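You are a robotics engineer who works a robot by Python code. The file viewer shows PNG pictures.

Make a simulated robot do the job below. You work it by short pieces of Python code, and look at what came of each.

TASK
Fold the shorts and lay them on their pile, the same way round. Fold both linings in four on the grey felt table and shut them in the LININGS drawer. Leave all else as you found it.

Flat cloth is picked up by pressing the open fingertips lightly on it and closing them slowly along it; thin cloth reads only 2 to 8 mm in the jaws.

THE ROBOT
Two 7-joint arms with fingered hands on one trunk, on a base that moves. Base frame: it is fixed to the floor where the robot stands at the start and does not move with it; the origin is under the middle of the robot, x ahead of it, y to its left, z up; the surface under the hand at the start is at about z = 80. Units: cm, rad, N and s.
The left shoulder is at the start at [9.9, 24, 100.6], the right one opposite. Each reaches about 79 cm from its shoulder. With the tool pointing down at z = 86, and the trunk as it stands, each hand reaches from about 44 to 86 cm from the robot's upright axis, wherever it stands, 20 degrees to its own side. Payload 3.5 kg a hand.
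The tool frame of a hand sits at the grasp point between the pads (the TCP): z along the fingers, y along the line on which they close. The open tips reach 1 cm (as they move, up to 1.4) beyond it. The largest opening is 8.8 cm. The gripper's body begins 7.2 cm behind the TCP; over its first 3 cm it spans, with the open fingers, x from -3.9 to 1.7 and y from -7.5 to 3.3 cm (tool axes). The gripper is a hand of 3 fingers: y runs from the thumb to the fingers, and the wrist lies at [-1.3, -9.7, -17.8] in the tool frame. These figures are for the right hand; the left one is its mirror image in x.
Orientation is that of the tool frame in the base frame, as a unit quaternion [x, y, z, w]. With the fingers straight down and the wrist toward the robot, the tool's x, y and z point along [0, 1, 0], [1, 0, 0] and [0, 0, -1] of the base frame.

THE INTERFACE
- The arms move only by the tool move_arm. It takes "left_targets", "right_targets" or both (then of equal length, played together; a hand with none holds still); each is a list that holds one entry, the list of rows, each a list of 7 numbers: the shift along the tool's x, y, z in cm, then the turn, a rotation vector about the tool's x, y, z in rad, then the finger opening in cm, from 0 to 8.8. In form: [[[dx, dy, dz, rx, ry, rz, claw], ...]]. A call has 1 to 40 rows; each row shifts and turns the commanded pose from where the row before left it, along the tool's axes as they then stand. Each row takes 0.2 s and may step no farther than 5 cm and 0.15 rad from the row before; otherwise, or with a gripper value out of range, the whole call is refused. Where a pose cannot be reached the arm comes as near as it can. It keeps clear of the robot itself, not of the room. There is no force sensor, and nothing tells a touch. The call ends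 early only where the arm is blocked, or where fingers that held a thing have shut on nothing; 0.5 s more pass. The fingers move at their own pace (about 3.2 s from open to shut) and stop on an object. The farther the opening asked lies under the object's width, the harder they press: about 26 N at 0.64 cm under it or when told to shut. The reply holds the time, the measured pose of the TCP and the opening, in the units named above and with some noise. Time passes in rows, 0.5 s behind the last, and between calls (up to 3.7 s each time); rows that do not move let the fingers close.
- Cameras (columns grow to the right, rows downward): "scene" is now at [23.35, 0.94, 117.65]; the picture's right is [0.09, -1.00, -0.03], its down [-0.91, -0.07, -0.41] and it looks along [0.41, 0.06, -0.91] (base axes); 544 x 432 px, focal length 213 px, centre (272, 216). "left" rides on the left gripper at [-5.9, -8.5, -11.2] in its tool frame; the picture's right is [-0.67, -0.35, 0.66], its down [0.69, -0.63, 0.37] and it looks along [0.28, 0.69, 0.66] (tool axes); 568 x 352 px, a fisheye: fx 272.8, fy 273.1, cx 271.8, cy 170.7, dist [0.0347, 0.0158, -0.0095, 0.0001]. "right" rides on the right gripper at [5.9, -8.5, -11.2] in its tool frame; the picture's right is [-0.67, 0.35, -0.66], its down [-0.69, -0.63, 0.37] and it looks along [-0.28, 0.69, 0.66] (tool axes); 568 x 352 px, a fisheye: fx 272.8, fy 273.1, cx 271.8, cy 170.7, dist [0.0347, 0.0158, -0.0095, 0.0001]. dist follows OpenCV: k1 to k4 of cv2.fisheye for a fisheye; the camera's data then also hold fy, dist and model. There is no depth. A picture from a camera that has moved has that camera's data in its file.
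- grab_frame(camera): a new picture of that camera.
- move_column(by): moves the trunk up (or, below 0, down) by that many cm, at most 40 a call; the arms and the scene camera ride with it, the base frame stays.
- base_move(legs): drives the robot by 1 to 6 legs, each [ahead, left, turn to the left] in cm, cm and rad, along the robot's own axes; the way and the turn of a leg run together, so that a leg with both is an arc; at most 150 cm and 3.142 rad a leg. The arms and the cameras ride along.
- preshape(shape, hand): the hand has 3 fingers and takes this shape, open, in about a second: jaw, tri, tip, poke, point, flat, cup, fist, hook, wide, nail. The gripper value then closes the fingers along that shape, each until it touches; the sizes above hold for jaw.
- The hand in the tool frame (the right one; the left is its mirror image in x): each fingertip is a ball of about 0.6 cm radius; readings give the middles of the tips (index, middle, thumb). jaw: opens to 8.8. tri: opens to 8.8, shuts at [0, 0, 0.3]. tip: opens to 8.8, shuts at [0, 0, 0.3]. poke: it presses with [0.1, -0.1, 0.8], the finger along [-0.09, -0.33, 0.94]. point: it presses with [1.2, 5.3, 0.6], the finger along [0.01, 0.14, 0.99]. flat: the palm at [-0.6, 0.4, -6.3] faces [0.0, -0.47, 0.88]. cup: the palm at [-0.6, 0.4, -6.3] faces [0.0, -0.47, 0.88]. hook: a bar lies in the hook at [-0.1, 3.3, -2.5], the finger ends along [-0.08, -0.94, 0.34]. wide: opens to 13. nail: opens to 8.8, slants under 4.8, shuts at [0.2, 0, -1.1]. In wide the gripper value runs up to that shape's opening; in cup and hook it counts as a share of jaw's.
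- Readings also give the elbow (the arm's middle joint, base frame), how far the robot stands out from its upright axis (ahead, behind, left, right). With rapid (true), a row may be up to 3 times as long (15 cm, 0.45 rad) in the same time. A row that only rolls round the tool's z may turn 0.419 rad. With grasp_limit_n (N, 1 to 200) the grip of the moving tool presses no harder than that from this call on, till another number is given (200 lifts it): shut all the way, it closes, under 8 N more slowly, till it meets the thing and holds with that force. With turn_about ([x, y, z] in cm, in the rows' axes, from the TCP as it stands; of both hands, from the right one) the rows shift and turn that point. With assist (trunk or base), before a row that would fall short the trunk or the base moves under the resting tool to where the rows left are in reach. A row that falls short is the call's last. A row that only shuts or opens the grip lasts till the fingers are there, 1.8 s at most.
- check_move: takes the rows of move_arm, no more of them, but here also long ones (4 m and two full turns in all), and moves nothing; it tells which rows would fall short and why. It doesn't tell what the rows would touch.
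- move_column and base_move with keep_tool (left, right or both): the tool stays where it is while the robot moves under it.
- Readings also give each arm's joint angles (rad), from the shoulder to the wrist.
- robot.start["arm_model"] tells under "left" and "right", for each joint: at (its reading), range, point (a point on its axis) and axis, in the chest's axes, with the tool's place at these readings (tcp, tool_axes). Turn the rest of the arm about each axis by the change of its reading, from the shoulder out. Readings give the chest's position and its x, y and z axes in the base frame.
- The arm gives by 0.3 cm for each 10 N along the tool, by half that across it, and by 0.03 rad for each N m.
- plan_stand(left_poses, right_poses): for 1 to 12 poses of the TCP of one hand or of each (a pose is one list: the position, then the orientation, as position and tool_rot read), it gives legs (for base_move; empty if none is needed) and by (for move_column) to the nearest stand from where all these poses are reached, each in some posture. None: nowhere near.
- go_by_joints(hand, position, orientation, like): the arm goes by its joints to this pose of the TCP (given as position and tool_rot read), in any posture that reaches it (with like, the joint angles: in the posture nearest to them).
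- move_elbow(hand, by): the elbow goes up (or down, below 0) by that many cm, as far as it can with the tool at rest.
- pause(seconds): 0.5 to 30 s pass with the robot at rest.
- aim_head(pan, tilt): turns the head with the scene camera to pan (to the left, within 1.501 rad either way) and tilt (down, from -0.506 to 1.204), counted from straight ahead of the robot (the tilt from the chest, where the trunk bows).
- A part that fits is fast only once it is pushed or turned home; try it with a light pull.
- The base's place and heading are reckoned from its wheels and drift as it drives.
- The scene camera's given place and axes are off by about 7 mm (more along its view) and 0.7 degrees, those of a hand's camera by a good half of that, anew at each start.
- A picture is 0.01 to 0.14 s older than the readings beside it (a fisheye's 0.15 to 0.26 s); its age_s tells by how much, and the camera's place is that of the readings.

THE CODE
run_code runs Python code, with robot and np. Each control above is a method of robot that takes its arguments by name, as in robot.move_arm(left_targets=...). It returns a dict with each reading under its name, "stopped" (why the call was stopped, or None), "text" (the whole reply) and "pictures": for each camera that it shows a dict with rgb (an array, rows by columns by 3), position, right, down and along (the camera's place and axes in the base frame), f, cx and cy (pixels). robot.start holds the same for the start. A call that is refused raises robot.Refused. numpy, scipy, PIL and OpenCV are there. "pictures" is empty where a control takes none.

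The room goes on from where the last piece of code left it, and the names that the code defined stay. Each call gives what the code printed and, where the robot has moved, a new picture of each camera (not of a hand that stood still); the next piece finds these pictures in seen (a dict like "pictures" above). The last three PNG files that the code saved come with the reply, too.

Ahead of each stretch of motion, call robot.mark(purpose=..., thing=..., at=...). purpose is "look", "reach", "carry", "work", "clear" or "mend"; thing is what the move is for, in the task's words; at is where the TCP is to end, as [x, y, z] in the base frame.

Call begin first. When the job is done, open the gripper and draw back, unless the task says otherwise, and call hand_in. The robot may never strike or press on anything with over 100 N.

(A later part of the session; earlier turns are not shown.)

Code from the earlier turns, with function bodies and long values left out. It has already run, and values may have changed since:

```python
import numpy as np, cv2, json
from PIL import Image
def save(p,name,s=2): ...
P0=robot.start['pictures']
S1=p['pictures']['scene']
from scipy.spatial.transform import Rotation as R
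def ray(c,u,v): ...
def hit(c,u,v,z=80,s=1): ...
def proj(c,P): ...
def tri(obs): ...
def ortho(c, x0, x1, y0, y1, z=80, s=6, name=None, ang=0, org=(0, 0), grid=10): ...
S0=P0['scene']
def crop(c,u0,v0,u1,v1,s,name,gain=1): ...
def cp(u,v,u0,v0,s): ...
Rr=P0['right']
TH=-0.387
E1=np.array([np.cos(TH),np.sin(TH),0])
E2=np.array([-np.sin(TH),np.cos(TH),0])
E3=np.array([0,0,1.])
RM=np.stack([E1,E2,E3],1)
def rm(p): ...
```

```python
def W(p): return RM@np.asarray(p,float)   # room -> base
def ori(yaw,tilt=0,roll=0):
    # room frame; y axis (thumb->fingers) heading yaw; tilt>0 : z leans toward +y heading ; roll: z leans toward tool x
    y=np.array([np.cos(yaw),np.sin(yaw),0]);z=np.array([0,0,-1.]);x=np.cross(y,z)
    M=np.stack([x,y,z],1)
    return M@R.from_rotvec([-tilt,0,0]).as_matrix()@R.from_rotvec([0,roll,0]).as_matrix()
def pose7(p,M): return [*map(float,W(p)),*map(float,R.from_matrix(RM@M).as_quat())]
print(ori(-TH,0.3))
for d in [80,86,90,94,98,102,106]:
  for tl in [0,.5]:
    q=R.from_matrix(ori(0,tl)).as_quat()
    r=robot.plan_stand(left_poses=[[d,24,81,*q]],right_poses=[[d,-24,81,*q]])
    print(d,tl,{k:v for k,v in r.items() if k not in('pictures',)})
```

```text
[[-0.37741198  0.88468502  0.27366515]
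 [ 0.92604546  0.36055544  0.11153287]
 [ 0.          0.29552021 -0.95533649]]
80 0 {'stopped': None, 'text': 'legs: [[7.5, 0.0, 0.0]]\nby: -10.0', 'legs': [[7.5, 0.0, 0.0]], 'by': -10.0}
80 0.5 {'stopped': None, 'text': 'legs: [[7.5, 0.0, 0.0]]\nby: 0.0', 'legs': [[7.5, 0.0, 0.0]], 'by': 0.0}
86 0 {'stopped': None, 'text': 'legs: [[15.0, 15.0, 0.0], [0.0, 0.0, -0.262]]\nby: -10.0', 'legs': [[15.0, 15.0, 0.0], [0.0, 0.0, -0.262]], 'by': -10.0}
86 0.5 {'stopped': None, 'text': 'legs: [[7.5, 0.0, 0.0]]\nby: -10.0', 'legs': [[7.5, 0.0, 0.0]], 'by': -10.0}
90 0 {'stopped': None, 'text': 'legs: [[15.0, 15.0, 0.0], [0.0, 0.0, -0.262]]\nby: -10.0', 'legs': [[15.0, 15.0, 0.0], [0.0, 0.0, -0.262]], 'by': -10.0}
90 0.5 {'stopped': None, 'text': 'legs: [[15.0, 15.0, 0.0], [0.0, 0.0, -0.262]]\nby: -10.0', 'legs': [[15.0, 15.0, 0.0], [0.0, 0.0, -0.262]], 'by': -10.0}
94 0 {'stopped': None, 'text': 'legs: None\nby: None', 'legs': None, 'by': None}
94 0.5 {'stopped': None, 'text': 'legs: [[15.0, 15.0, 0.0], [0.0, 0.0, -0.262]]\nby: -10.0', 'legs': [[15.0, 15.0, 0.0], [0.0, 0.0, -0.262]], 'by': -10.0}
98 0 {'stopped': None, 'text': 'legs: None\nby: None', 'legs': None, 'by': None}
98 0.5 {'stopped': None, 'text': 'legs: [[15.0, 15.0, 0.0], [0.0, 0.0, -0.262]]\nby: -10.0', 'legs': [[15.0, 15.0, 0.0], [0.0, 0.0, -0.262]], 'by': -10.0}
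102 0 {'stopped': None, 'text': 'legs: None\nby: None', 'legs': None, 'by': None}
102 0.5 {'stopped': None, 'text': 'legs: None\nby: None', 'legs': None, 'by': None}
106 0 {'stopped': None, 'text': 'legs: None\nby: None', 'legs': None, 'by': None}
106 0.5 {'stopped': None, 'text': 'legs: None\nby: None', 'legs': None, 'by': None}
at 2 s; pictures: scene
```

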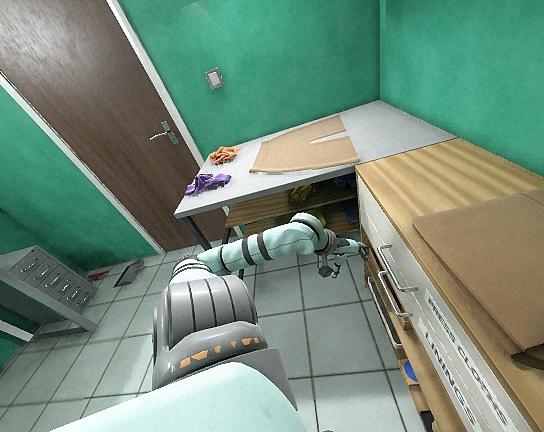

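```python
from scipy.optimize import least_squares
AM=robot.start['arm_model']
def rotm(ax,t):
    x,y,z=ax;K=np.array([[0,-z,y],[z,0,-x],[-y,x,0]]);return np.eye(3)+np.sin(t)*K+(1-np.cos(t))*K@K
MOD={}
for h in AM:
    m=AM[h];ax=np.array(m['axis']);ax/=np.linalg.norm(ax,axis=1)[:,None]
    MOD[h]=dict(at=np.array(m['at']),rg=np.array(m['range']),pt=np.array(m['point']),ax=ax,tcp=np.array(m['tcp']),T=R.from_matrix(np.array(m['tool_axes']).T).as_matrix())
def fk(h,q,full=False):
    m=MOD[h];Rt=np.eye(3);t=np.zeros(3);pts=[];axs=[]
    for i in range(7):
        pts.append(Rt@m['pt'][i]+t);axs.append(Rt@m['ax'][i])
        Ri=rotm(m['ax'][i],q[i]-m['at'][i]);t=t+Rt@(m['pt'][i]-Ri@m['pt'][i]);Rt=Rt@Ri
    if full: return Rt@m['tcp']+t,Rt@m['T'],np.array(pts),np.array(axs)
    return Rt@m['tcp']+t,Rt@m['T']
def ik(h,p,M,q0,it=80,mar=0.03):
    m=MOD[h];q=np.array(q0,float);lo=m['rg'][:,0]+mar;hi=m['rg'][:,1]-mar
    for k in range(it):
        P,T,pts,axs=fk(h,q,True)
        e=np.r_[p-P,20*R.from_matrix(M@T.T).as_rotvec()]
        if np.linalg.norm(e)<0.02: break
        J=np.vstack([np.cross(axs,P-pts).T,20*axs.T])
        for _ in range(3):
            dq=J.T@np.linalg.solve(J@J.T+4*np.eye(6),e)
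            bl=((q<=lo+1e-6)&(dq<0))|((q>=hi-1e-6)&(dq>0))
            if not bl.any(): break
            J[:,bl]=0
        dq*=min(1,.3/(abs(dq).max()+1e-9));q=np.clip(q+dq,lo,hi)
    P,T=fk(h,q);return q,np.linalg.norm(np.r_[p-P,20*R.from_matrix(M@T.T).as_rotvec()])
st=robot.start
C0=np.array(st['chest position']);CA=np.array(st['chest axes']).T
for h in ['left','right']:
    P,T,pts,axs=fk(h,st[h+'_joint angles'],True);print(h,CA@P+C0,np.round(pts@CA.T+C0,1))
rng=np.random.default_rng(0)
def anyik(h,p,M,n=8):
    best=(None,1e9)
    for i in range(n):
        q0=MOD[h]['at'] if i==0 else rng.uniform(MOD[h]['rg'][:,0],MOD[h]['rg'][:,1])
        s=ik(h,p,M,q0)
        if s[1]<best[1]: best=s
        if s[1]<.1: break
    return best
for tl in [0,.3,.6,.9]:
    for d in range(70,100,2):
        q,e=anyik('right',CA.T@(np.array([d,-22,81])-C0),CA.T@ori(0,tl),4)
        if e>.3: break
        ql=q
    print(tl,d-2,np.round(ql,2))
```

```text
left [38.88921541 39.95303729 71.91703871] [[ 10.3  17.3 100.4]
 [  9.8  24.  100.6]
 [  6.6  31.5  96.6]
 [  1.9  49.7  86.7]
 [ 11.4  48.5  86.8]
 [ 29.2  41.2  89.7]
 [ 32.5  41.2  85.3]]
right [57.40339625 -0.39099284 86.93825779] [[ 10.3 -17.3 100.4]
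 [ 12.8 -23.1 102.7]
 [ 21.  -25.6 105.7]
 [ 41.  -28.6 112.1]
 [ 45.  -20.1 110.3]
 [ 47.7  -1.6 104.7]
 [ 51.   -1.6 100.3]]
0 80 [ 1.82  0.69 -1.55  0.64 -1.85  0.96 -2.96]
0.3 86 [ 1.76  0.5  -1.5   0.29 -1.77  0.57 -2.97]
0.6 68 [ 1.76  0.5  -1.5   0.29 -1.77  0.57 -2.97]
0.9 72 [ 1.93  0.98 -2.22  1.7   0.1  -1.4   2.92]
at 2 s; pictures: none, as the robot has not moved
```

```python
L0=P0['left']
crop(L0,400,150,568,352,5,'a.png',1.6)
for z in [0,10,20,30,40,50]:
    print(z,np.round(hit(L0,547,277,z),1),[np.round(hit(S0,u,v,z,3)[:2],1) for u,v in [(730,940),(645,962),(578,1040),(525,1190),(960,965),(1050,1005),(1115,1105),(1150,1280)]])
# handles
for a,b,c in [((437,541),(1172,738),(233,128)),((553,597),(1250,866),(360,43)),((418,567),(1136,744),(233,146)),((532,626),(1203,868),(368,68)),((487,627),(1138,820),(309,192)),((582,683),(1198,944),(413,148))]:
    X,e=tri([(S0,*cp(*a,0,0,3)),(S1,*cp(*b,0,0,3)),(L0,*c)]);print(rm(X),e)
crop(L0,0,0,568,352,3,'b.png',1.3)
for z in [30,40,50,60]: print(z,rm(hit(S1,676,681,z,3)),rm(hit(S1,1070,590,z,3)),rm(hit(S0,260,465,z,3)),rm(hit(S0,80,630,z,3)),rm(hit(S0,0,960,z,3)),rm(hit(S0,200,750,z,3)))
print(rm(hit(S0,205,1062,2,3)),rm(hit(S0,0,1100,2,3)))
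```

```text
0 [20.3 18.8  0. ] [array([21.8, 18.8]), array([17.3, 32.5]), array([ 5.3, 41. ]), array([-14.1,  44.2]), array([ 21.4, -19.5]), array([ 17. , -33.7]), array([  4.5, -42.6]), array([-15.4, -45.3])]
10 [21.6 20.6 10. ] [array([22. , 17.3]), array([17.8, 29.8]), array([ 6.8, 37.6]), array([-10.9,  40.5]), array([ 21.6, -17.7]), array([ 17.5, -30.8]), array([  6.1, -38.9]), array([-12.1, -41.4])]
20 [22.8 22.5 20. ] [array([22.1, 15.8]), array([18.3, 27.1]), array([ 8.4, 34.2]), array([-7.7, 36.8]), array([ 21.8, -16. ]), array([ 18. , -27.8]), array([  7.7, -35.2]), array([ -8.8, -37.4])]
30 [24.1 24.4 30. ] [array([22.2, 14.3]), array([18.8, 24.4]), array([ 9.9, 30.8]), array([-4.5, 33.2]), array([ 21.9, -14.3]), array([ 18.6, -24.9]), array([  9.3, -31.5]), array([ -5.5, -33.5])]
40 [25.3 26.2 40. ] [array([22.3, 12.7]), array([19.3, 21.8]), array([11.4, 27.4]), array([-1.4, 29.5]), array([ 22.1, -12.5]), array([ 19.1, -21.9]), array([ 10.9, -27.8]), array([ -2.2, -29.6])]
50 [26.6 28.1 50. ] [array([22.5, 11.2]), array([19.9, 19.1]), array([13., 24.]), array([ 1.8, 25.8]), array([ 22.3, -10.8]), array([ 19.7, -19. ]), array([ 12.5, -24.1]), array([  1.1, -25.6])]
[34.4 58.7 68.3] [array([-2.1,  0. ]), array([ 1. , -0.7]), array([ 5.1, -0.3])]
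[34.2 44.3 68.8] [array([-0.7,  0.8]), array([ 1.6, -0. ]), array([-0.2,  0.6])]
[31.1 57.9 69. ] [array([-3.3,  0.1]), array([ 2.2, -0. ]), array([5.1, 0.6])]
[31.1 44.6 68.7] [array([-1.8,  0.3]), array([2.4, 0.7]), array([1.3, 1.7])]
[31.7 59.2 54.6] [array([-1.6, -0.1]), array([ 1.7, -0.1]), array([2.8, 1.6])]
[31.2 45.  55.1] [array([-0.4, -0.5]), array([0.4, 0.4]), array([1. , 0.9])]
30 [-50.5 136.8  30. ] [ 45.5 134.8  30. ] [ 43.4 135.8  30. ] [  6.5 136.1  30. ] [-29.5 103.4  30. ] [  1.6 102.6  30. ]
40 [-43.4 123.6  40. ] [ 42.1 121.8  40. ] [ 40.9 121.4  40. ] [  8.2 121.7  40. ] [-23.7  92.7  40. ] [ 3.9 92.  40. ]
50 [-36.3 110.4  50. ] [ 38.7 108.8  50. ] [ 38.3 107.   50. ] [  9.9 107.3  50. ] [-17.9  82.   50. ] [ 6.1 81.4 50. ]
60 [-29.2  97.2  60. ] [35.3 95.8 60. ] [35.8 92.6 60. ] [11.6 92.9 60. ] [-12.1  71.3  60. ] [ 8.3 70.8 60. ]
[-39.7  90.2   2. ] [-58.2 115.    2. ]
at 2 s; pictures: a.png, b.png
```

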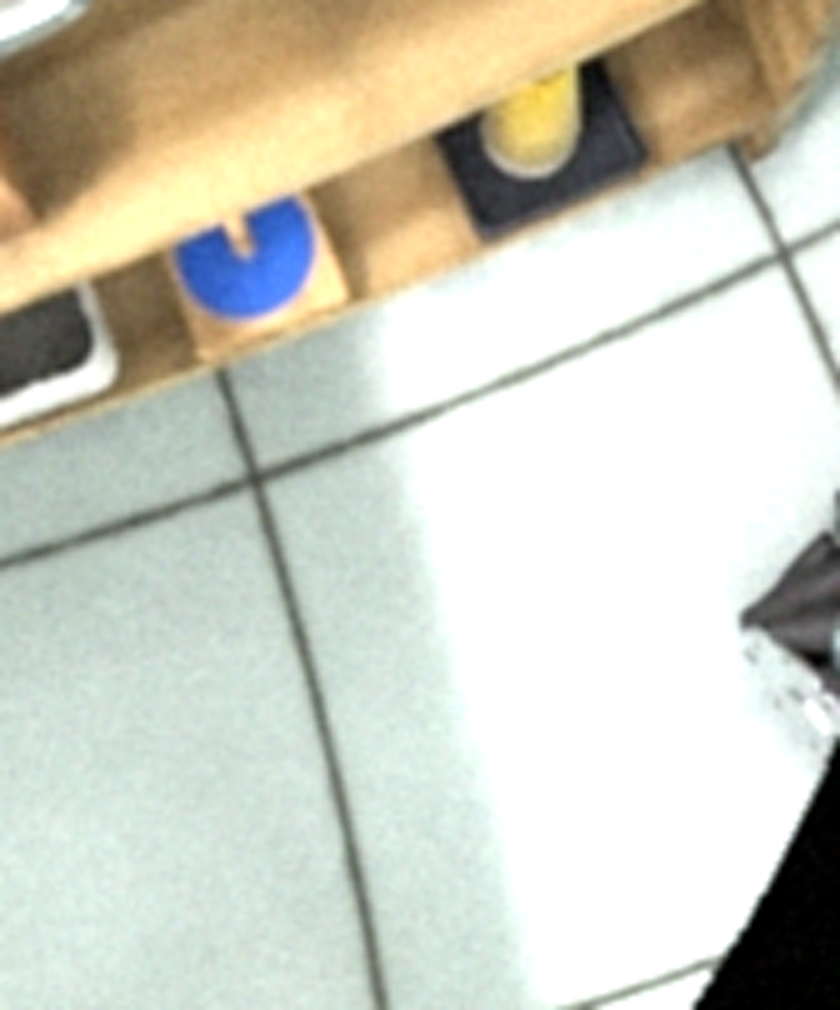

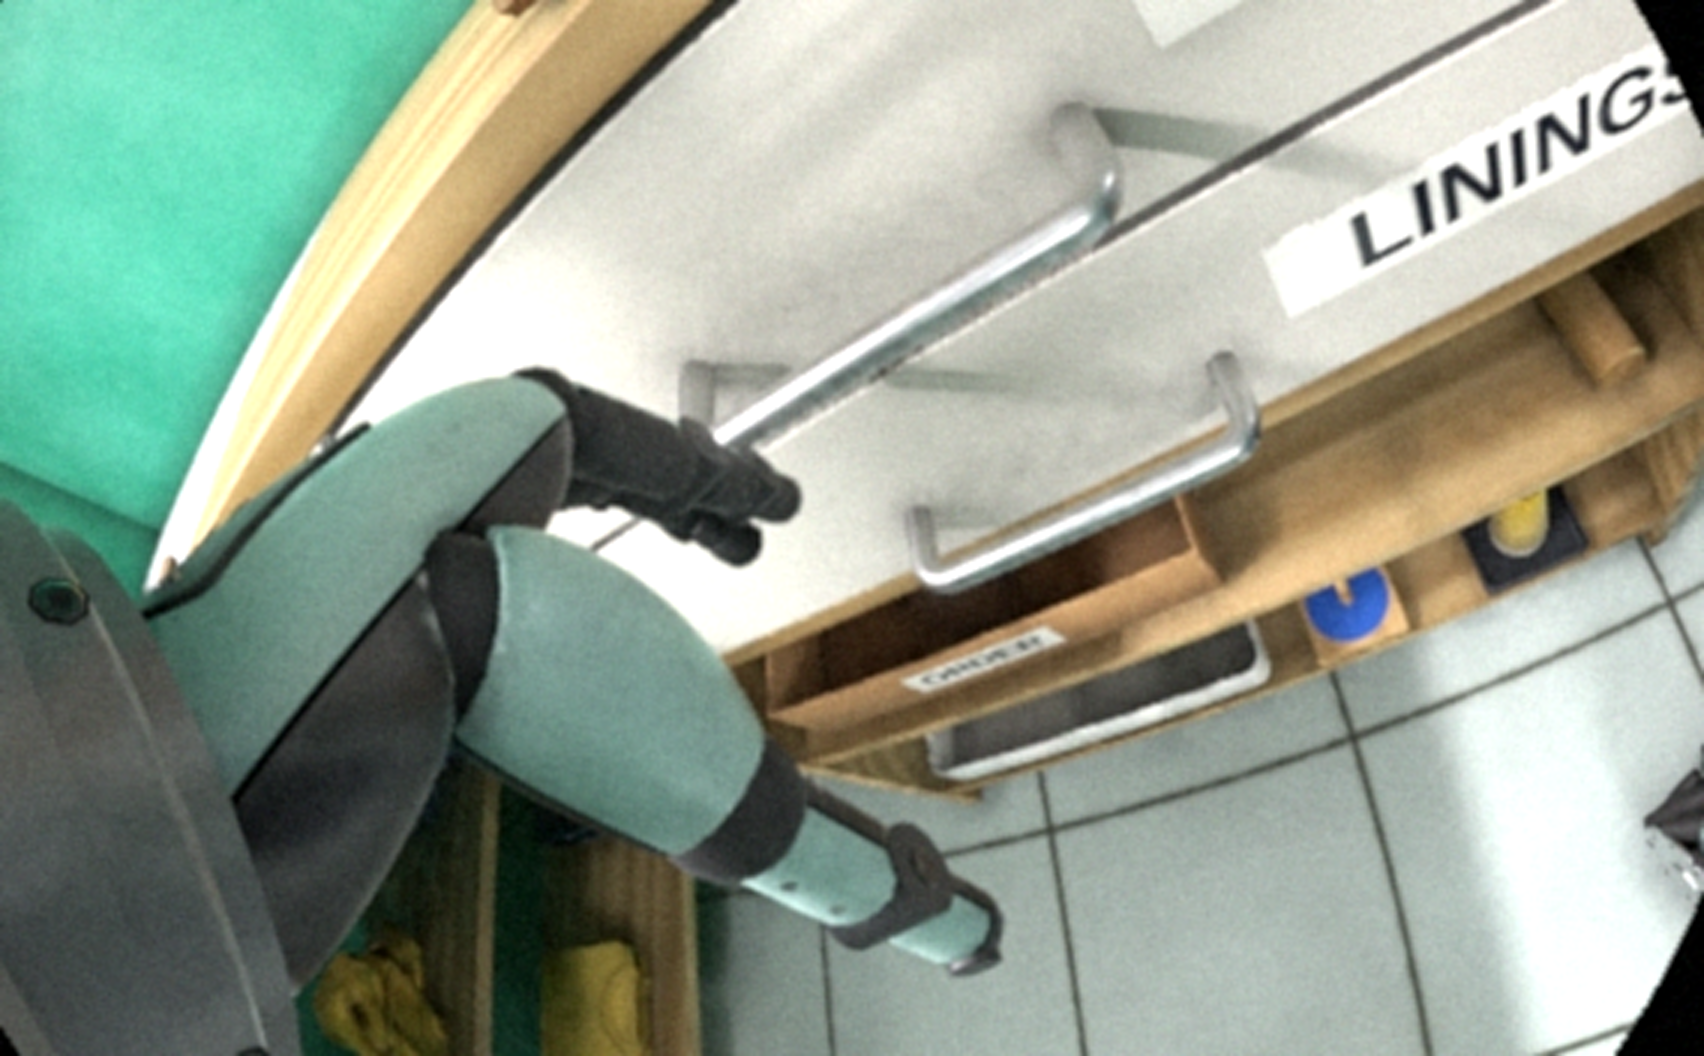

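```python
from scipy.spatial.transform import Slerp
from scipy.interpolate import CubicSpline, PchipInterpolator
ST=dict(robot.start); CMD={}
HN=['left','right']
def meas(h): return np.array(ST[h+'_position'])@RM, RM.T@R.from_quat(ST[h+'_tool_rot']).as_matrix()
def sync(hs=HN):
    for h in hs:
        p,M=meas(h); g=CMD[h][2] if h in CMD else 8.8
        CMD[h]=(p,M,g)
def upd(r):
    for k,v in r.items():
        if k not in('pictures',): ST[k]=v
    return r
def show():
    x,y,t=ST['robot x, y, heading']
    print('t',ST.get('time'),'stopped',ST.get('stopped'),'base',rm([x,y,0])[:2],round(t-TH,3),'out',ST['stands out'],'trunk',ST['trunk travel left (down, up)'],'chest',rm(ST['chest position']))
    for h in HN:
        p,M=meas(h);print(h,np.round(p,2),'cmd',np.round(CMD[h][0],2),'z',np.round(M[:,2],2),'y',np.round(M[:,1],2),'gap',ST[h+'_finger_gap'],'q',ST[h+'_joint angles'],'elb',rm(ST[h+'_elbow']))
sync()
def path(h,wps,start=None,smooth=True):
    # wps: list of (n,p,M,g); None keeps the previous value
    p,M,g=start or CMD[h];T=[0];Ps=[np.array(p,float)];Ms=[M];Gs=[g]
    for n,p1,M1,g1 in wps:
        T.append(T[-1]+n);Ps.append(Ps[-1] if p1 is None else np.array(p1,float));Ms.append(Ms[-1] if M1 is None else M1);Gs.append(Gs[-1] if g1 is None else g1)
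    t=np.arange(1,T[-1]+1)
    Ps=np.array(Ps)
    P=PchipInterpolator(T,Ps)(t) if smooth else np.stack([np.interp(t,T,Ps[:,i]) for i in range(3)],1)
    Q=Slerp(T,R.from_matrix(np.array(Ms)))(t).as_matrix();G=np.interp(t,T,Gs)
    return list(zip(P,Q,G))
def rows(h,pl,start=None):
    p,M,g=start or CMD[h];out=[]
    for p1,M1,g1 in pl:
        out.append([*map(float,M.T@(p1-p)),*map(float,R.from_matrix(M.T@M1).as_rotvec()),float(np.clip(g1,0,13))]);p,M=p1,M1
    return out
def args(L,Rt):
    a={}
    if L is not None and Rt is not None:
        n=max(len(L),len(Rt));L=L+[L[-1]]*(n-len(L));Rt=Rt+[Rt[-1]]*(n-len(Rt))
    for h,pl in (('left',L),('right',Rt)):
        if pl is not None: a[h+'_targets']=[rows(h,pl)]
    return a
def chk(L=None,Rt=None):
    a=args(L,Rt)
    for k,v in a.items():
        v=np.array(v[0]);print(k,len(v),'maxstep',np.linalg.norm(v[:,:3],axis=1).max().round(2),np.linalg.norm(v[:,3:6],axis=1).max().round(3))
    r=robot.check_move(**a);print(r['text']);return r
def go(L=None,Rt=None,quiet=False,**kw):
    r=upd(robot.move_arm(**args(L,Rt),**kw))
    for h,pl in (('left',L),('right',Rt)):
        if pl is not None: CMD[h]=pl[-1]
    if r['stopped']: print('STOPPED',r['text']); sync()
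    if not quiet: show()
    return r
def chest():
    return np.array(ST['chest position'])@RM, RM.T@R.from_matrix(np.array(ST['chest axes']).T).as_matrix()
def sim(h,pl,q=None,ch=None,every=4):
    C,A=ch or chest();q=np.array(ST[h+'_joint angles']) if q is None else q
    for i,(p,M,g) in enumerate(pl):
        q,e=ik(h,A.T@(p-C),A.T@M,q)
        if every and (i%every==every-1 or i==len(pl)-1 or e>.3):
            pts=fk(h,q,True)[2]@A.T+C;print(h,i,np.round(p,1),np.round(q,2),'err',round(e,2),'elb',np.round(pts[3]))
    return q
def grab(c='scene'): return robot.grab_frame(camera=c)['pictures'][c]
def B2R(p): return np.asarray(p,float)@RM
L=path('left',[(6,B2R([39,38,90]),None,None),(5,B2R([46,25,100]),None,None)])
Rt=path('right',[(4,B2R([56,-3,95]),None,None),(7,B2R([47,-24,100]),None,None)])
chk(L,Rt);sim('left',L);sim('right',Rt)
```

```text
left_targets 11 maxstep 4.43 0.0
right_targets 11 maxstep 4.67 0.0
every row is in reach
left fingertips at the last pose, as now bent (base frame): [[50.7, 24.4, 100.0], [50.8, 25.8, 99.9], [40.8, 24.9, 100.1]]
right fingertips at the last pose, as now bent (base frame): [[51.8, -23.6, 99.9], [51.9, -25.0, 99.8], [41.9, -24.1, 100.0]]
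left 3 [21.4 50.9 84.7] [-0.32  1.27  0.8   2.44  1.66 -1.54  1.05] err 0.0 elb [-16.  51.  95.]
left 7 [24.4 47.4 94.5] [-0.31  1.59  1.08  2.39  2.   -1.66  1.3 ] err 0.0 elb [-11.  54. 104.]
left 10 [ 33.2  40.5 100. ] [-0.27  2.11  1.08  2.2   2.07 -1.49  1.51] err 0.01 elb [ -1.  52. 115.]
right 3 [53.  18.4 95. ] [ 2.29  0.89 -1.59  1.86 -2.24  1.57 -2.08] err 0.0 elb [ 47. -15. 117.]
right 7 [52.7  8.4 98.9] [ 2.36  1.24 -1.57  2.11 -2.16  1.6  -2.2 ] err 0.0 elb [ 45. -25. 118.]
right 10 [ 52.6  -4.5 100. ] [ 2.39  1.71 -1.57  2.32 -2.07  1.59 -2.47] err 0.01 elb [ 39. -37. 115.]
at 2 s; pictures: scene
```

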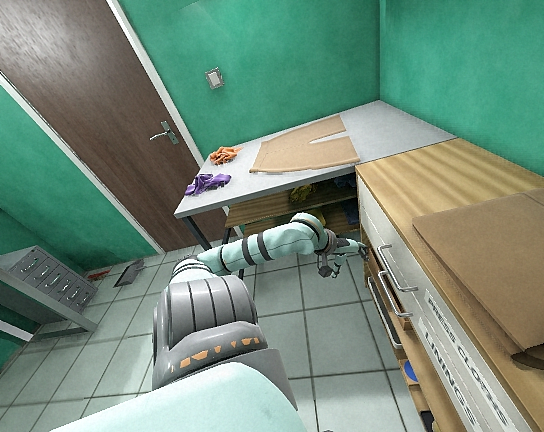

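```python
def allik(h,p,M,ch=None,n=30):
    C,A=ch or (C0,CA);out=[]
    for i in range(n):
        q0=rng.uniform(MOD[h]['rg'][:,0],MOD[h]['rg'][:,1])
        q,e=ik(h,A.T@(np.array(p)-C),A.T@M,q0,it=120)
        if e<.1:
            el=fk(h,q,True)[2][3]@A.T+C;out.append((q,el))
    return out
for h,s in (('left',1),('right',-1)):
  for p,M in [((50,30*s,93),ori(0,.5)),((84,22*s,81),ori(0,.3))]:
    print(h,p)
    o=allik(h,p,M,n=24);o.sort(key=lambda x:(np.sign(x[0][5]),x[1][2]))
    for q,el in o: print('  ',np.round(q,2),np.round(el))
```

```text
left (50, 30, 93)
   [-0.25  1.81  0.63  2.48  0.91 -1.13  1.76] [ 15.  53. 108.]
   [-0.25  1.81  0.63  2.48  0.91 -1.13  1.76] [ 15.  53. 108.]
   [-0.25  1.81  0.63  2.48  0.91 -1.13  1.76] [ 15.  53. 108.]
   [-0.25  1.81  0.63  2.48  0.91 -1.13  1.76] [ 15.  53. 108.]
   [-0.25  1.81  0.63  2.48  0.91 -1.13  1.76] [ 15.  53. 108.]
   [-0.25  1.81  0.63  2.48  0.91 -1.13  1.76] [ 15.  53. 108.]
   [-1.11  1.86  1.41  2.45  0.8  -1.07  1.83] [ 14.  52. 110.]
   [-0.2   1.8   0.59  2.48 -2.83  1.13 -2.01] [ 15.  53. 107.]
   [-0.2   1.8   0.59  2.48 -2.83  1.13 -2.01] [ 15.  53. 107.]
left (84, 22, 81)
   [ 1.46  0.21  0.43  0.7   0.18 -1.02  0.21] [41. 22. 91.]
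   [ 1.44  0.31  0.15  0.7   0.37 -1.02  0.35] [41. 25. 91.]
   [ 1.47  0.19  0.49  0.7   0.14 -1.02  0.18] [41. 22. 91.]
   [ 1.49  0.17  0.58  0.7   0.07 -1.01  0.14] [41. 21. 91.]
   [ 1.49  0.16  0.6   0.7   0.06 -1.01  0.13] [41. 21. 91.]
   [ 1.52  0.12  0.75  0.71 -0.04 -0.99  0.05] [41. 20. 92.]
   [ 1.85  0.69 -1.83  0.71  1.5  -0.51  0.94] [ 42.  30. 102.]
   [ 2.03  0.16  2.54  0.7  -1.36 -0.45 -0.71] [ 43.  17. 103.]
   [ 1.92  0.66 -2.08  0.71  1.67 -0.41  0.94] [ 43.  29. 104.]
   [ 1.98  0.62 -2.28  0.71  1.86 -0.32  0.9 ] [ 43.  27. 105.]
   [1.45 0.24 0.34 0.7  2.83 1.02 2.85] [41. 23. 91.]
   [1.45 0.24 0.34 0.7  2.83 1.02 2.85] [41. 23. 91.]
   [1.45 0.24 0.34 0.7  2.83 1.02 2.85] [41. 23. 91.]
   [1.56 0.09 0.89 0.71 2.49 0.97 2.61] [41. 19. 92.]
   [1.72 0.01 1.44 0.71 2.19 0.85 2.41] [42. 16. 95.]
   [1.74 0.01 1.49 0.71 2.17 0.83 2.39] [42. 16. 96.]
   [ 1.99  0.62 -2.32  0.71 -1.41  0.31 -2.42] [ 43.  27. 105.]
   [ 2.01  0.59 -2.44  0.7  -1.23  0.26 -2.46] [ 43.  26. 105.]
right (50, -30, 93)
   [-0.25  1.81  0.63  2.48  0.91 -1.13  1.76] [ 15. -53. 108.]
   [-0.25  1.81  0.63  2.48  0.91 -1.13  1.76] [ 15. -53. 108.]
   [-0.25  1.81  0.63  2.48  0.91 -1.13  1.76] [ 15. -53. 108.]
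   [-0.25  1.81  0.63  2.48  0.91 -1.13  1.76] [ 15. -53. 108.]
   [-0.25  1.81  0.63  2.48  0.91 -1.13  1.76] [ 15. -53. 108.]
   [-1.09  1.86  1.39  2.45  0.8  -1.07  1.83] [ 14. -52. 110.]
   [-1.12  1.86  1.42  2.45  0.8  -1.07  1.84] [ 14. -52. 110.]
   [-0.2   1.8   0.59  2.48 -2.83  1.13 -2.01] [ 15. -53. 107.]
   [-0.2   1.8   0.59  2.48 -2.83  1.13 -2.01] [ 15. -53. 107.]
   [-0.2   1.8   0.59  2.48 -2.83  1.13 -2.01] [ 15. -53. 107.]
right (84, -22, 81)
   [ 1.46  0.23  0.37  0.7   0.22 -1.02  0.24] [ 41. -23.  91.]
   [ 1.43  0.37 -0.03  0.7   0.49 -1.01  0.43] [ 41. -26.  91.]
   [ 1.46  0.51 -0.42  0.7   0.73 -0.95  0.6 ] [ 41. -28.  93.]
   [ 1.51  0.59 -0.71  0.71  0.9  -0.88  0.7 ] [ 42. -30.  95.]
   [ 1.76  0.71 -1.55  0.71  1.34 -0.61  0.91] [ 42. -31. 100.]
   [ 1.97  0.08  2.24  0.71 -1.08 -0.57 -0.63] [ 42. -16. 101.]
   [ 1.98  0.09  2.28  0.71 -1.12 -0.56 -0.65] [ 42. -16. 102.]
   [ 2.03  0.15  2.51  0.7  -1.32 -0.46 -0.71] [ 43. -17. 103.]
   [ 2.03  0.16  2.54  0.7  -1.36 -0.45 -0.71] [ 43. -17. 103.]
   [ 2.03  0.56 -2.54  0.7   2.22 -0.23  0.71] [ 43. -26. 106.]
   [1.47 0.19 0.49 0.7  2.73 1.02 2.78] [ 41. -22.  91.]
   [1.81 0.01 1.71 0.71 2.05 0.77 2.33] [ 42. -16.  97.]
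   [2.03 0.16 2.54 0.7  1.55 0.45 2.2 ] [ 43. -17. 103.]
   [ 2.03  0.57 -2.5   0.7  -1.13  0.24 -2.49] [ 43. -26. 105.]
   [ 2.03  0.56 -2.54  0.7  -1.04  0.23 -2.54] [ 43. -26. 106.]
   [ 2.03  0.56 -2.54  0.7  -1.04  0.23 -2.54] [ 43. -26. 106.]
at 2 s; pictures: none, as the robot has not moved
```

```python
Mr=ori(-TH,0.15)
L=path('left',[(5,B2R([40,38,87]),None,None),(5,B2R([48,30,95]),Mr,6)])
Rt=path('right',[(3,B2R([56,-3,93]),None,None),(7,B2R([47,-26,96]),Mr,6)])
r=chk(L,Rt)
def legs_to(a,b,th,n=1):
    x,y,t=ST['robot x, y, heading'];p0=B2R([x,y,0])[:2];t0=t-TH;out=[]
    d=(np.array([a,b])-p0)/n;dt=(th-t0)/n
    for i in range(n):
        tt=t0+dt*i;c,s=np.cos(tt),np.sin(tt);db=np.array([c*d[0]+s*d[1],-s*d[0]+c*d[1]])
        if abs(dt)>1e-4:
            V=np.array([[np.sin(dt),-(1-np.cos(dt))],[1-np.cos(dt),np.sin(dt)]])/dt;db=np.linalg.solve(V,db)
        out.append([float(db[0]),float(db[1]),float(dt)])
    return out
print(legs_to(0,55,np.pi/2,2))
if 'every row is in reach' in r['text']:
    robot.mark(purpose="reach",thing="shorts",at=[48,30,95])
    go(L,Rt)
```

```text
left_targets 10 maxstep 3.71 0.031
right_targets 10 maxstep 5.05 0.022
every row is in reach
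left fingertips at the last pose, as now bent (base frame): [[52.7, 29.4, 95.7], [52.9, 30.8, 95.7], [42.9, 29.9, 94.3]]
right fingertips at the last pose, as now bent (base frame): [[51.8, -25.6, 96.7], [51.9, -27.0, 96.6], [42.0, -26.1, 95.3]]
[[17.7449946003489, 21.517226155026815, 0.5913981633974483], [26.727552676360848, 7.969553482180662, 0.5913981633974483]]
Traceback (most recent call last):
  File "code11", line 18, in <module>
    go(L,Rt)
    ~~^^^^^^
  File "code9", line 49, in go
    r=upd(robot.move_arm(**args(L,Rt),**kw))
          ~~~~~~~~~~~~~~^^^^^^^^^^^^^^^^^^^
Refused: row 10 steps farther than a row can; nothing moved
at 2 s; pictures: scene
```

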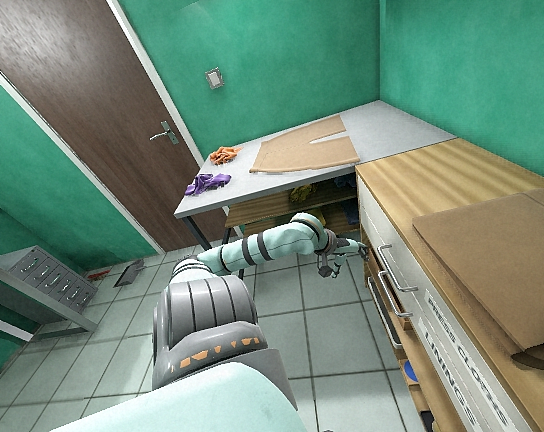

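```python
from scipy.interpolate import CubicHermiteSpline
def path(h,wps,start=None,smooth=True):
    p,M,g=start or CMD[h];T=[0];Ps=[np.array(p,float)];Ms=[M];Gs=[g]
    for n,p1,M1,g1 in wps:
        T.append(T[-1]+n);Ps.append(Ps[-1] if p1 is None else np.array(p1,float));Ms.append(Ms[-1] if M1 is None else M1);Gs.append(Gs[-1] if g1 is None else g1)
    t=np.arange(1,T[-1]+1);Ps=np.array(Ps)
    if smooth:
        d=PchipInterpolator(T,Ps).derivative()(T);d[0]*=.4;d[-1]*=.2
        P=CubicHermiteSpline(T,Ps,d)(t)
    else: P=np.stack([np.interp(t,T,Ps[:,i]) for i in range(3)],1)
    Q=Slerp(T,R.from_matrix(np.array(Ms)))(t).as_matrix();G=np.interp(t,T,Gs)
    return list(zip(P,Q,G))
L=path('left',[(6,B2R([40,38,87]),None,None),(6,B2R([48,30,95]),Mr,6)])
Rt=path('right',[(4,B2R([56,-3,93]),None,None),(8,B2R([47,-26,96]),Mr,6)])
r=chk(L,Rt)
go(L,Rt)
```

```text
left_targets 12 maxstep 3.11 0.026
right_targets 12 maxstep 4.08 0.019
every row is in reach
left fingertips at the last pose, as now bent (base frame): [[52.7, 29.4, 95.7], [52.8, 30.8, 95.7], [42.9, 29.9, 94.3]]
right fingertips at the last pose, as now bent (base frame): [[51.8, -25.6, 96.7], [51.9, -27.0, 96.6], [42.0, -26.1, 95.3]]
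t 5.3 stopped None base [-0.3  0. ] 0.388 out [53.0, 25.0, 60.0, 58.0] trunk [-10.5, 34.9] chest [  6.3   2.6 101.6]
left [32.97 45.81 95.19] cmd [33.13 45.9  95.  ] z [ 0.14  0.06 -0.99] y [0.92 0.37 0.15] gap 5.99 q [-0.113, 1.878, 0.756, 2.334, 1.689, -1.326, 1.435] elb [ -5.3  54.2 110. ]
right [53.25 -6.53 96.13] cmd [53.34 -6.34 96.  ] z [ 0.13  0.06 -0.99] y [0.91 0.38 0.15] gap 5.95 q [2.267, 1.869, -1.597, 2.499, -2.274, 1.405, -2.314] elb [ 36.2 -40.6 112.3]
at 5 s; pictures: scene, right, left
```

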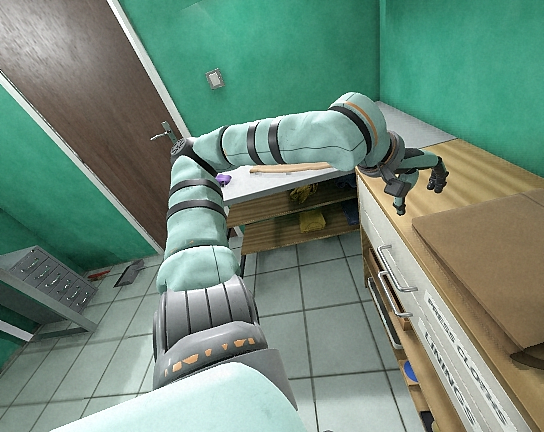

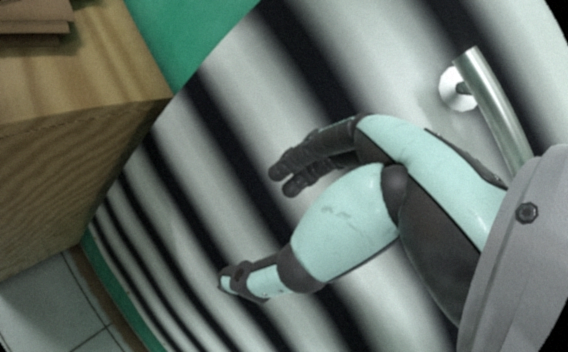

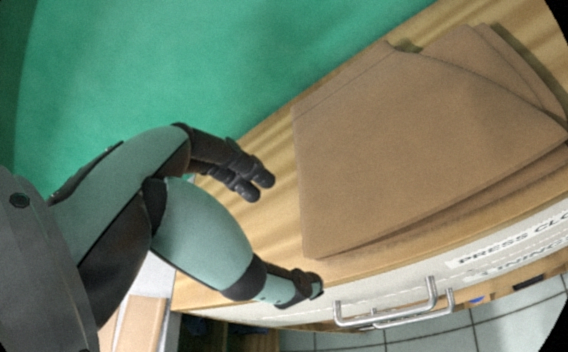

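```python
L1=seen['left'];R1=seen['right'];S2=seen['scene']
save(L1,'a.png',3)
for n,o in dict(FL=[(S0,*cp(82,603,125,70,8)),(L1,305,259)],wb=[(S0,*cp(535,132,125,70,8)),(L1,293,119)],leg=[(S0,*cp(1288,458,125,70,8)),(L1,466,24),(Rr,225,161)],waistR=[(L1,388,40),(Rr,224.5,49)]).items():
    X,e=tri(o);print(n,rm(X),e)
lg=legs_to(1,54,np.pi/2,2);print(lg)
robot.mark(purpose="reach",thing="shorts",at=list(W([27,101,96])))
upd(robot.base_move(legs=lg));sync();show()
upd(robot.aim_head(pan=-0.1,tilt=0.45))
S3=grab();save(S3,'b.png',3)
```

```text
FL [38.2 56.9 78.8] [array([-0.4,  1.1]), array([-0.8, -2.2])]
wb [60.2 55.2 81.3] [array([-0.9, -2.6]), array([3.1, 1.8])]
leg [57.2 25.9 81.6] [array([-0.3, -1.9]), array([0.1, 1.3]), array([-0.5,  4.3])]
waistR [62.6 36.  82.9] [array([-1. , -0.9]), array([-1.4,  1.3])]
[[17.81783975416102, 20.80341595474694, 0.5913981633974483], [26.390060870836976, 7.336362594958062, 0.5913981633974483]]
t 9.4 stopped None base [ 1.1 53.4] 1.585 out [53.0, 26.0, 60.0, 58.0] trunk [-10.6, 34.9] chest [  1.   60.7 101.6]
left [-29.49 101.28  95.16] cmd [-29.49 101.28  95.16] z [-0.    0.15 -0.99] y [-0.01  0.99  0.15] gap 5.99 q [-0.113, 1.88, 0.757, 2.334, 1.691, -1.328, 1.436] elb [-51.2  68.7 110.1]
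right [ 26.61 101.13  96.06] cmd [ 26.61 101.13  96.06] z [-0.01  0.14 -0.99] y [-0.02  0.99  0.14] gap 6.12 q [2.265, 1.868, -1.599, 2.498, -2.274, 1.405, -2.314] elb [ 52.2  72.8 112.3]
at 11 s; pictures: scene, right, left, a.png, b.png
```

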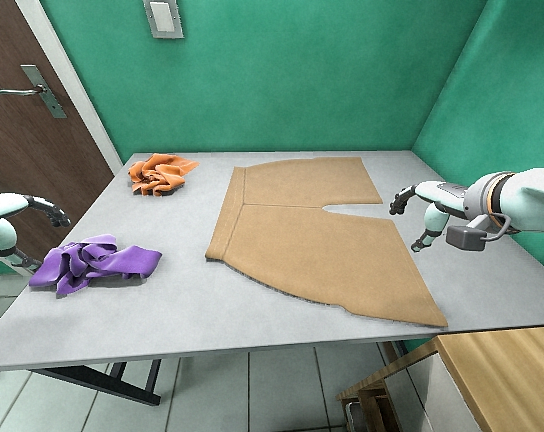

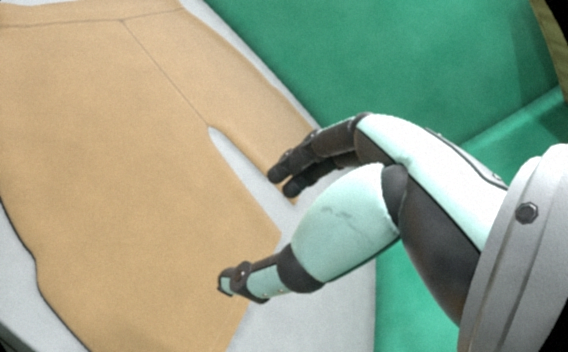

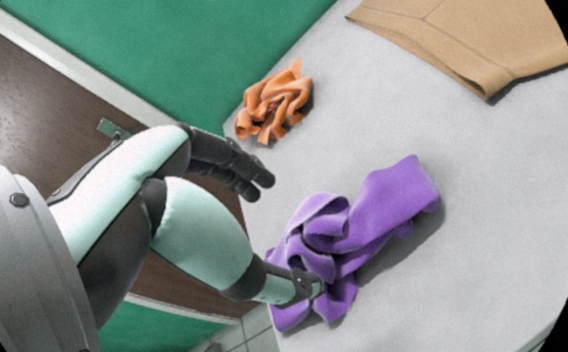

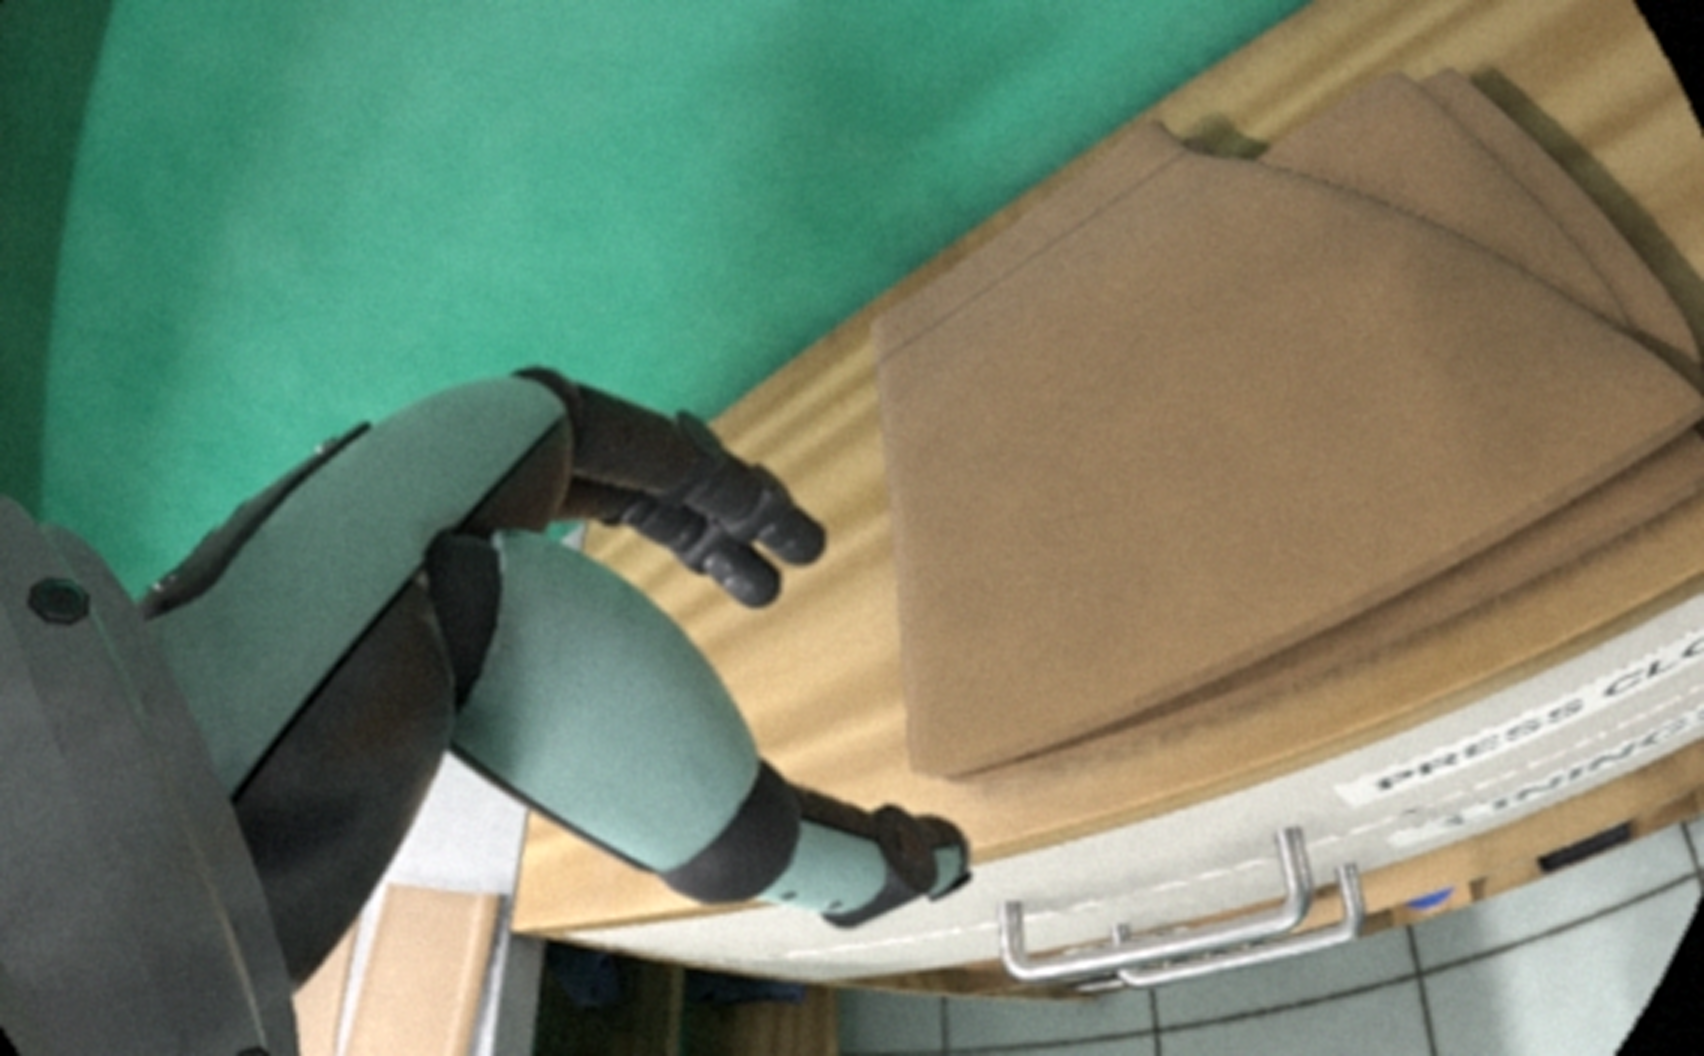

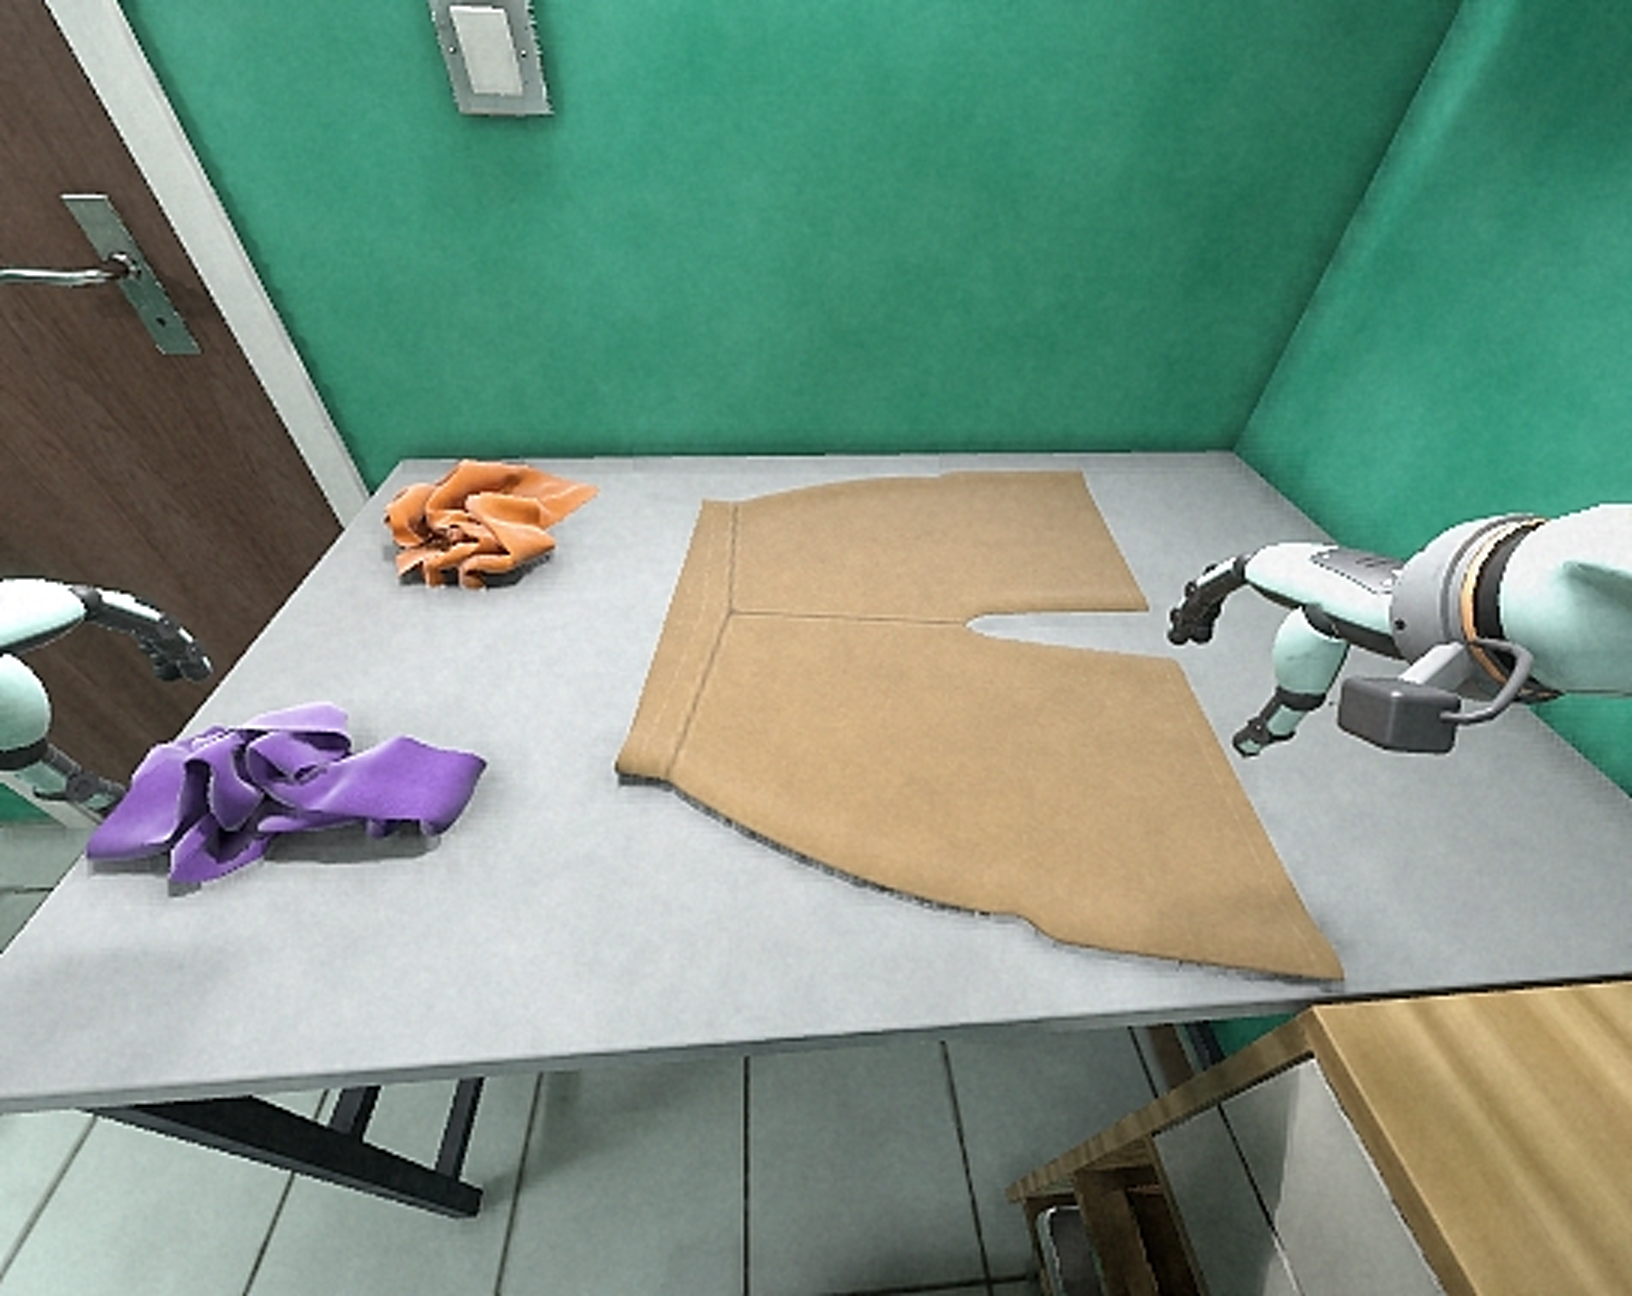

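```python
S3=seen['scene'];R2=seen['right'];L2=seen['left'];ST3=dict(ST)
save(R2,'a.png',3);save(L2,'b.png',3)
def tips(h,st=None):
    st=st or ST
    return np.array(st[h+'_position'])+np.array(st[h+'_fingertips'])@R.from_quat(st[h+'_tool_rot']).as_matrix().T
for h,c in(('right',R2),('left',L2)):
    print(h,np.round((proj(S3,tips(h))+.5)*3-.5),np.round((proj(c,tips(h))+.5)*3-.5))
def top(c,a0=-50,a1=70,b0=80,b1=160,z=80,s=10,name='t.png',grid=10):
    # image: right=+a, up=+b
    a=np.arange(a0,a1,1/s);b=np.arange(b1,b0,-1/s);B,A=np.meshgrid(b,a,indexing='ij')
    P=np.stack([A,B,np.full_like(A,z)],-1)@RM.T
    uv=proj(c,P).astype(np.float32)
    im=np.ascontiguousarray(cv2.remap(np.asarray(c['rgb']),uv[...,0],uv[...,1],cv2.INTER_CUBIC))
    if grid:
        ov=im.copy();ga=range(int(np.ceil(a0/grid))*grid,int(a1)+1,grid);gb=range(int(np.ceil(b0/grid))*grid,int(b1)+1,grid)
        for g in ga: j=int(round((g-a0)*s));cv2.line(ov,(j,0),(j,im.shape[0]),(0,0,255),1)
        for g in gb: j=int(round((b1-g)*s));cv2.line(ov,(0,j),(im.shape[1],j),(0,0,255),1)
        im=cv2.addWeighted(ov,.25,im,.75,0)
        for g in ga: cv2.putText(im,str(g),(int((g-a0)*s)+2,14),0,.5,(255,0,0),1)
        for g in gb: cv2.putText(im,str(g),(2,int((b1-g)*s)-2),0,.5,(255,0,0),1)
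    if name: Image.fromarray(im).save(name)
    return im
top(S3,name='c.png');
```

```text
right [[1191.  632.]
 [1213.  628.]
 [1264.  743.]] [[831. 531.]
 [876. 566.]
 [701. 836.]]
left [[170. 677.]
 [141. 676.]
 [ 70. 807.]] [[803. 532.]
 [757. 572.]
 [925. 837.]]
at 11 s; pictures: a.png, b.png, c.png
```

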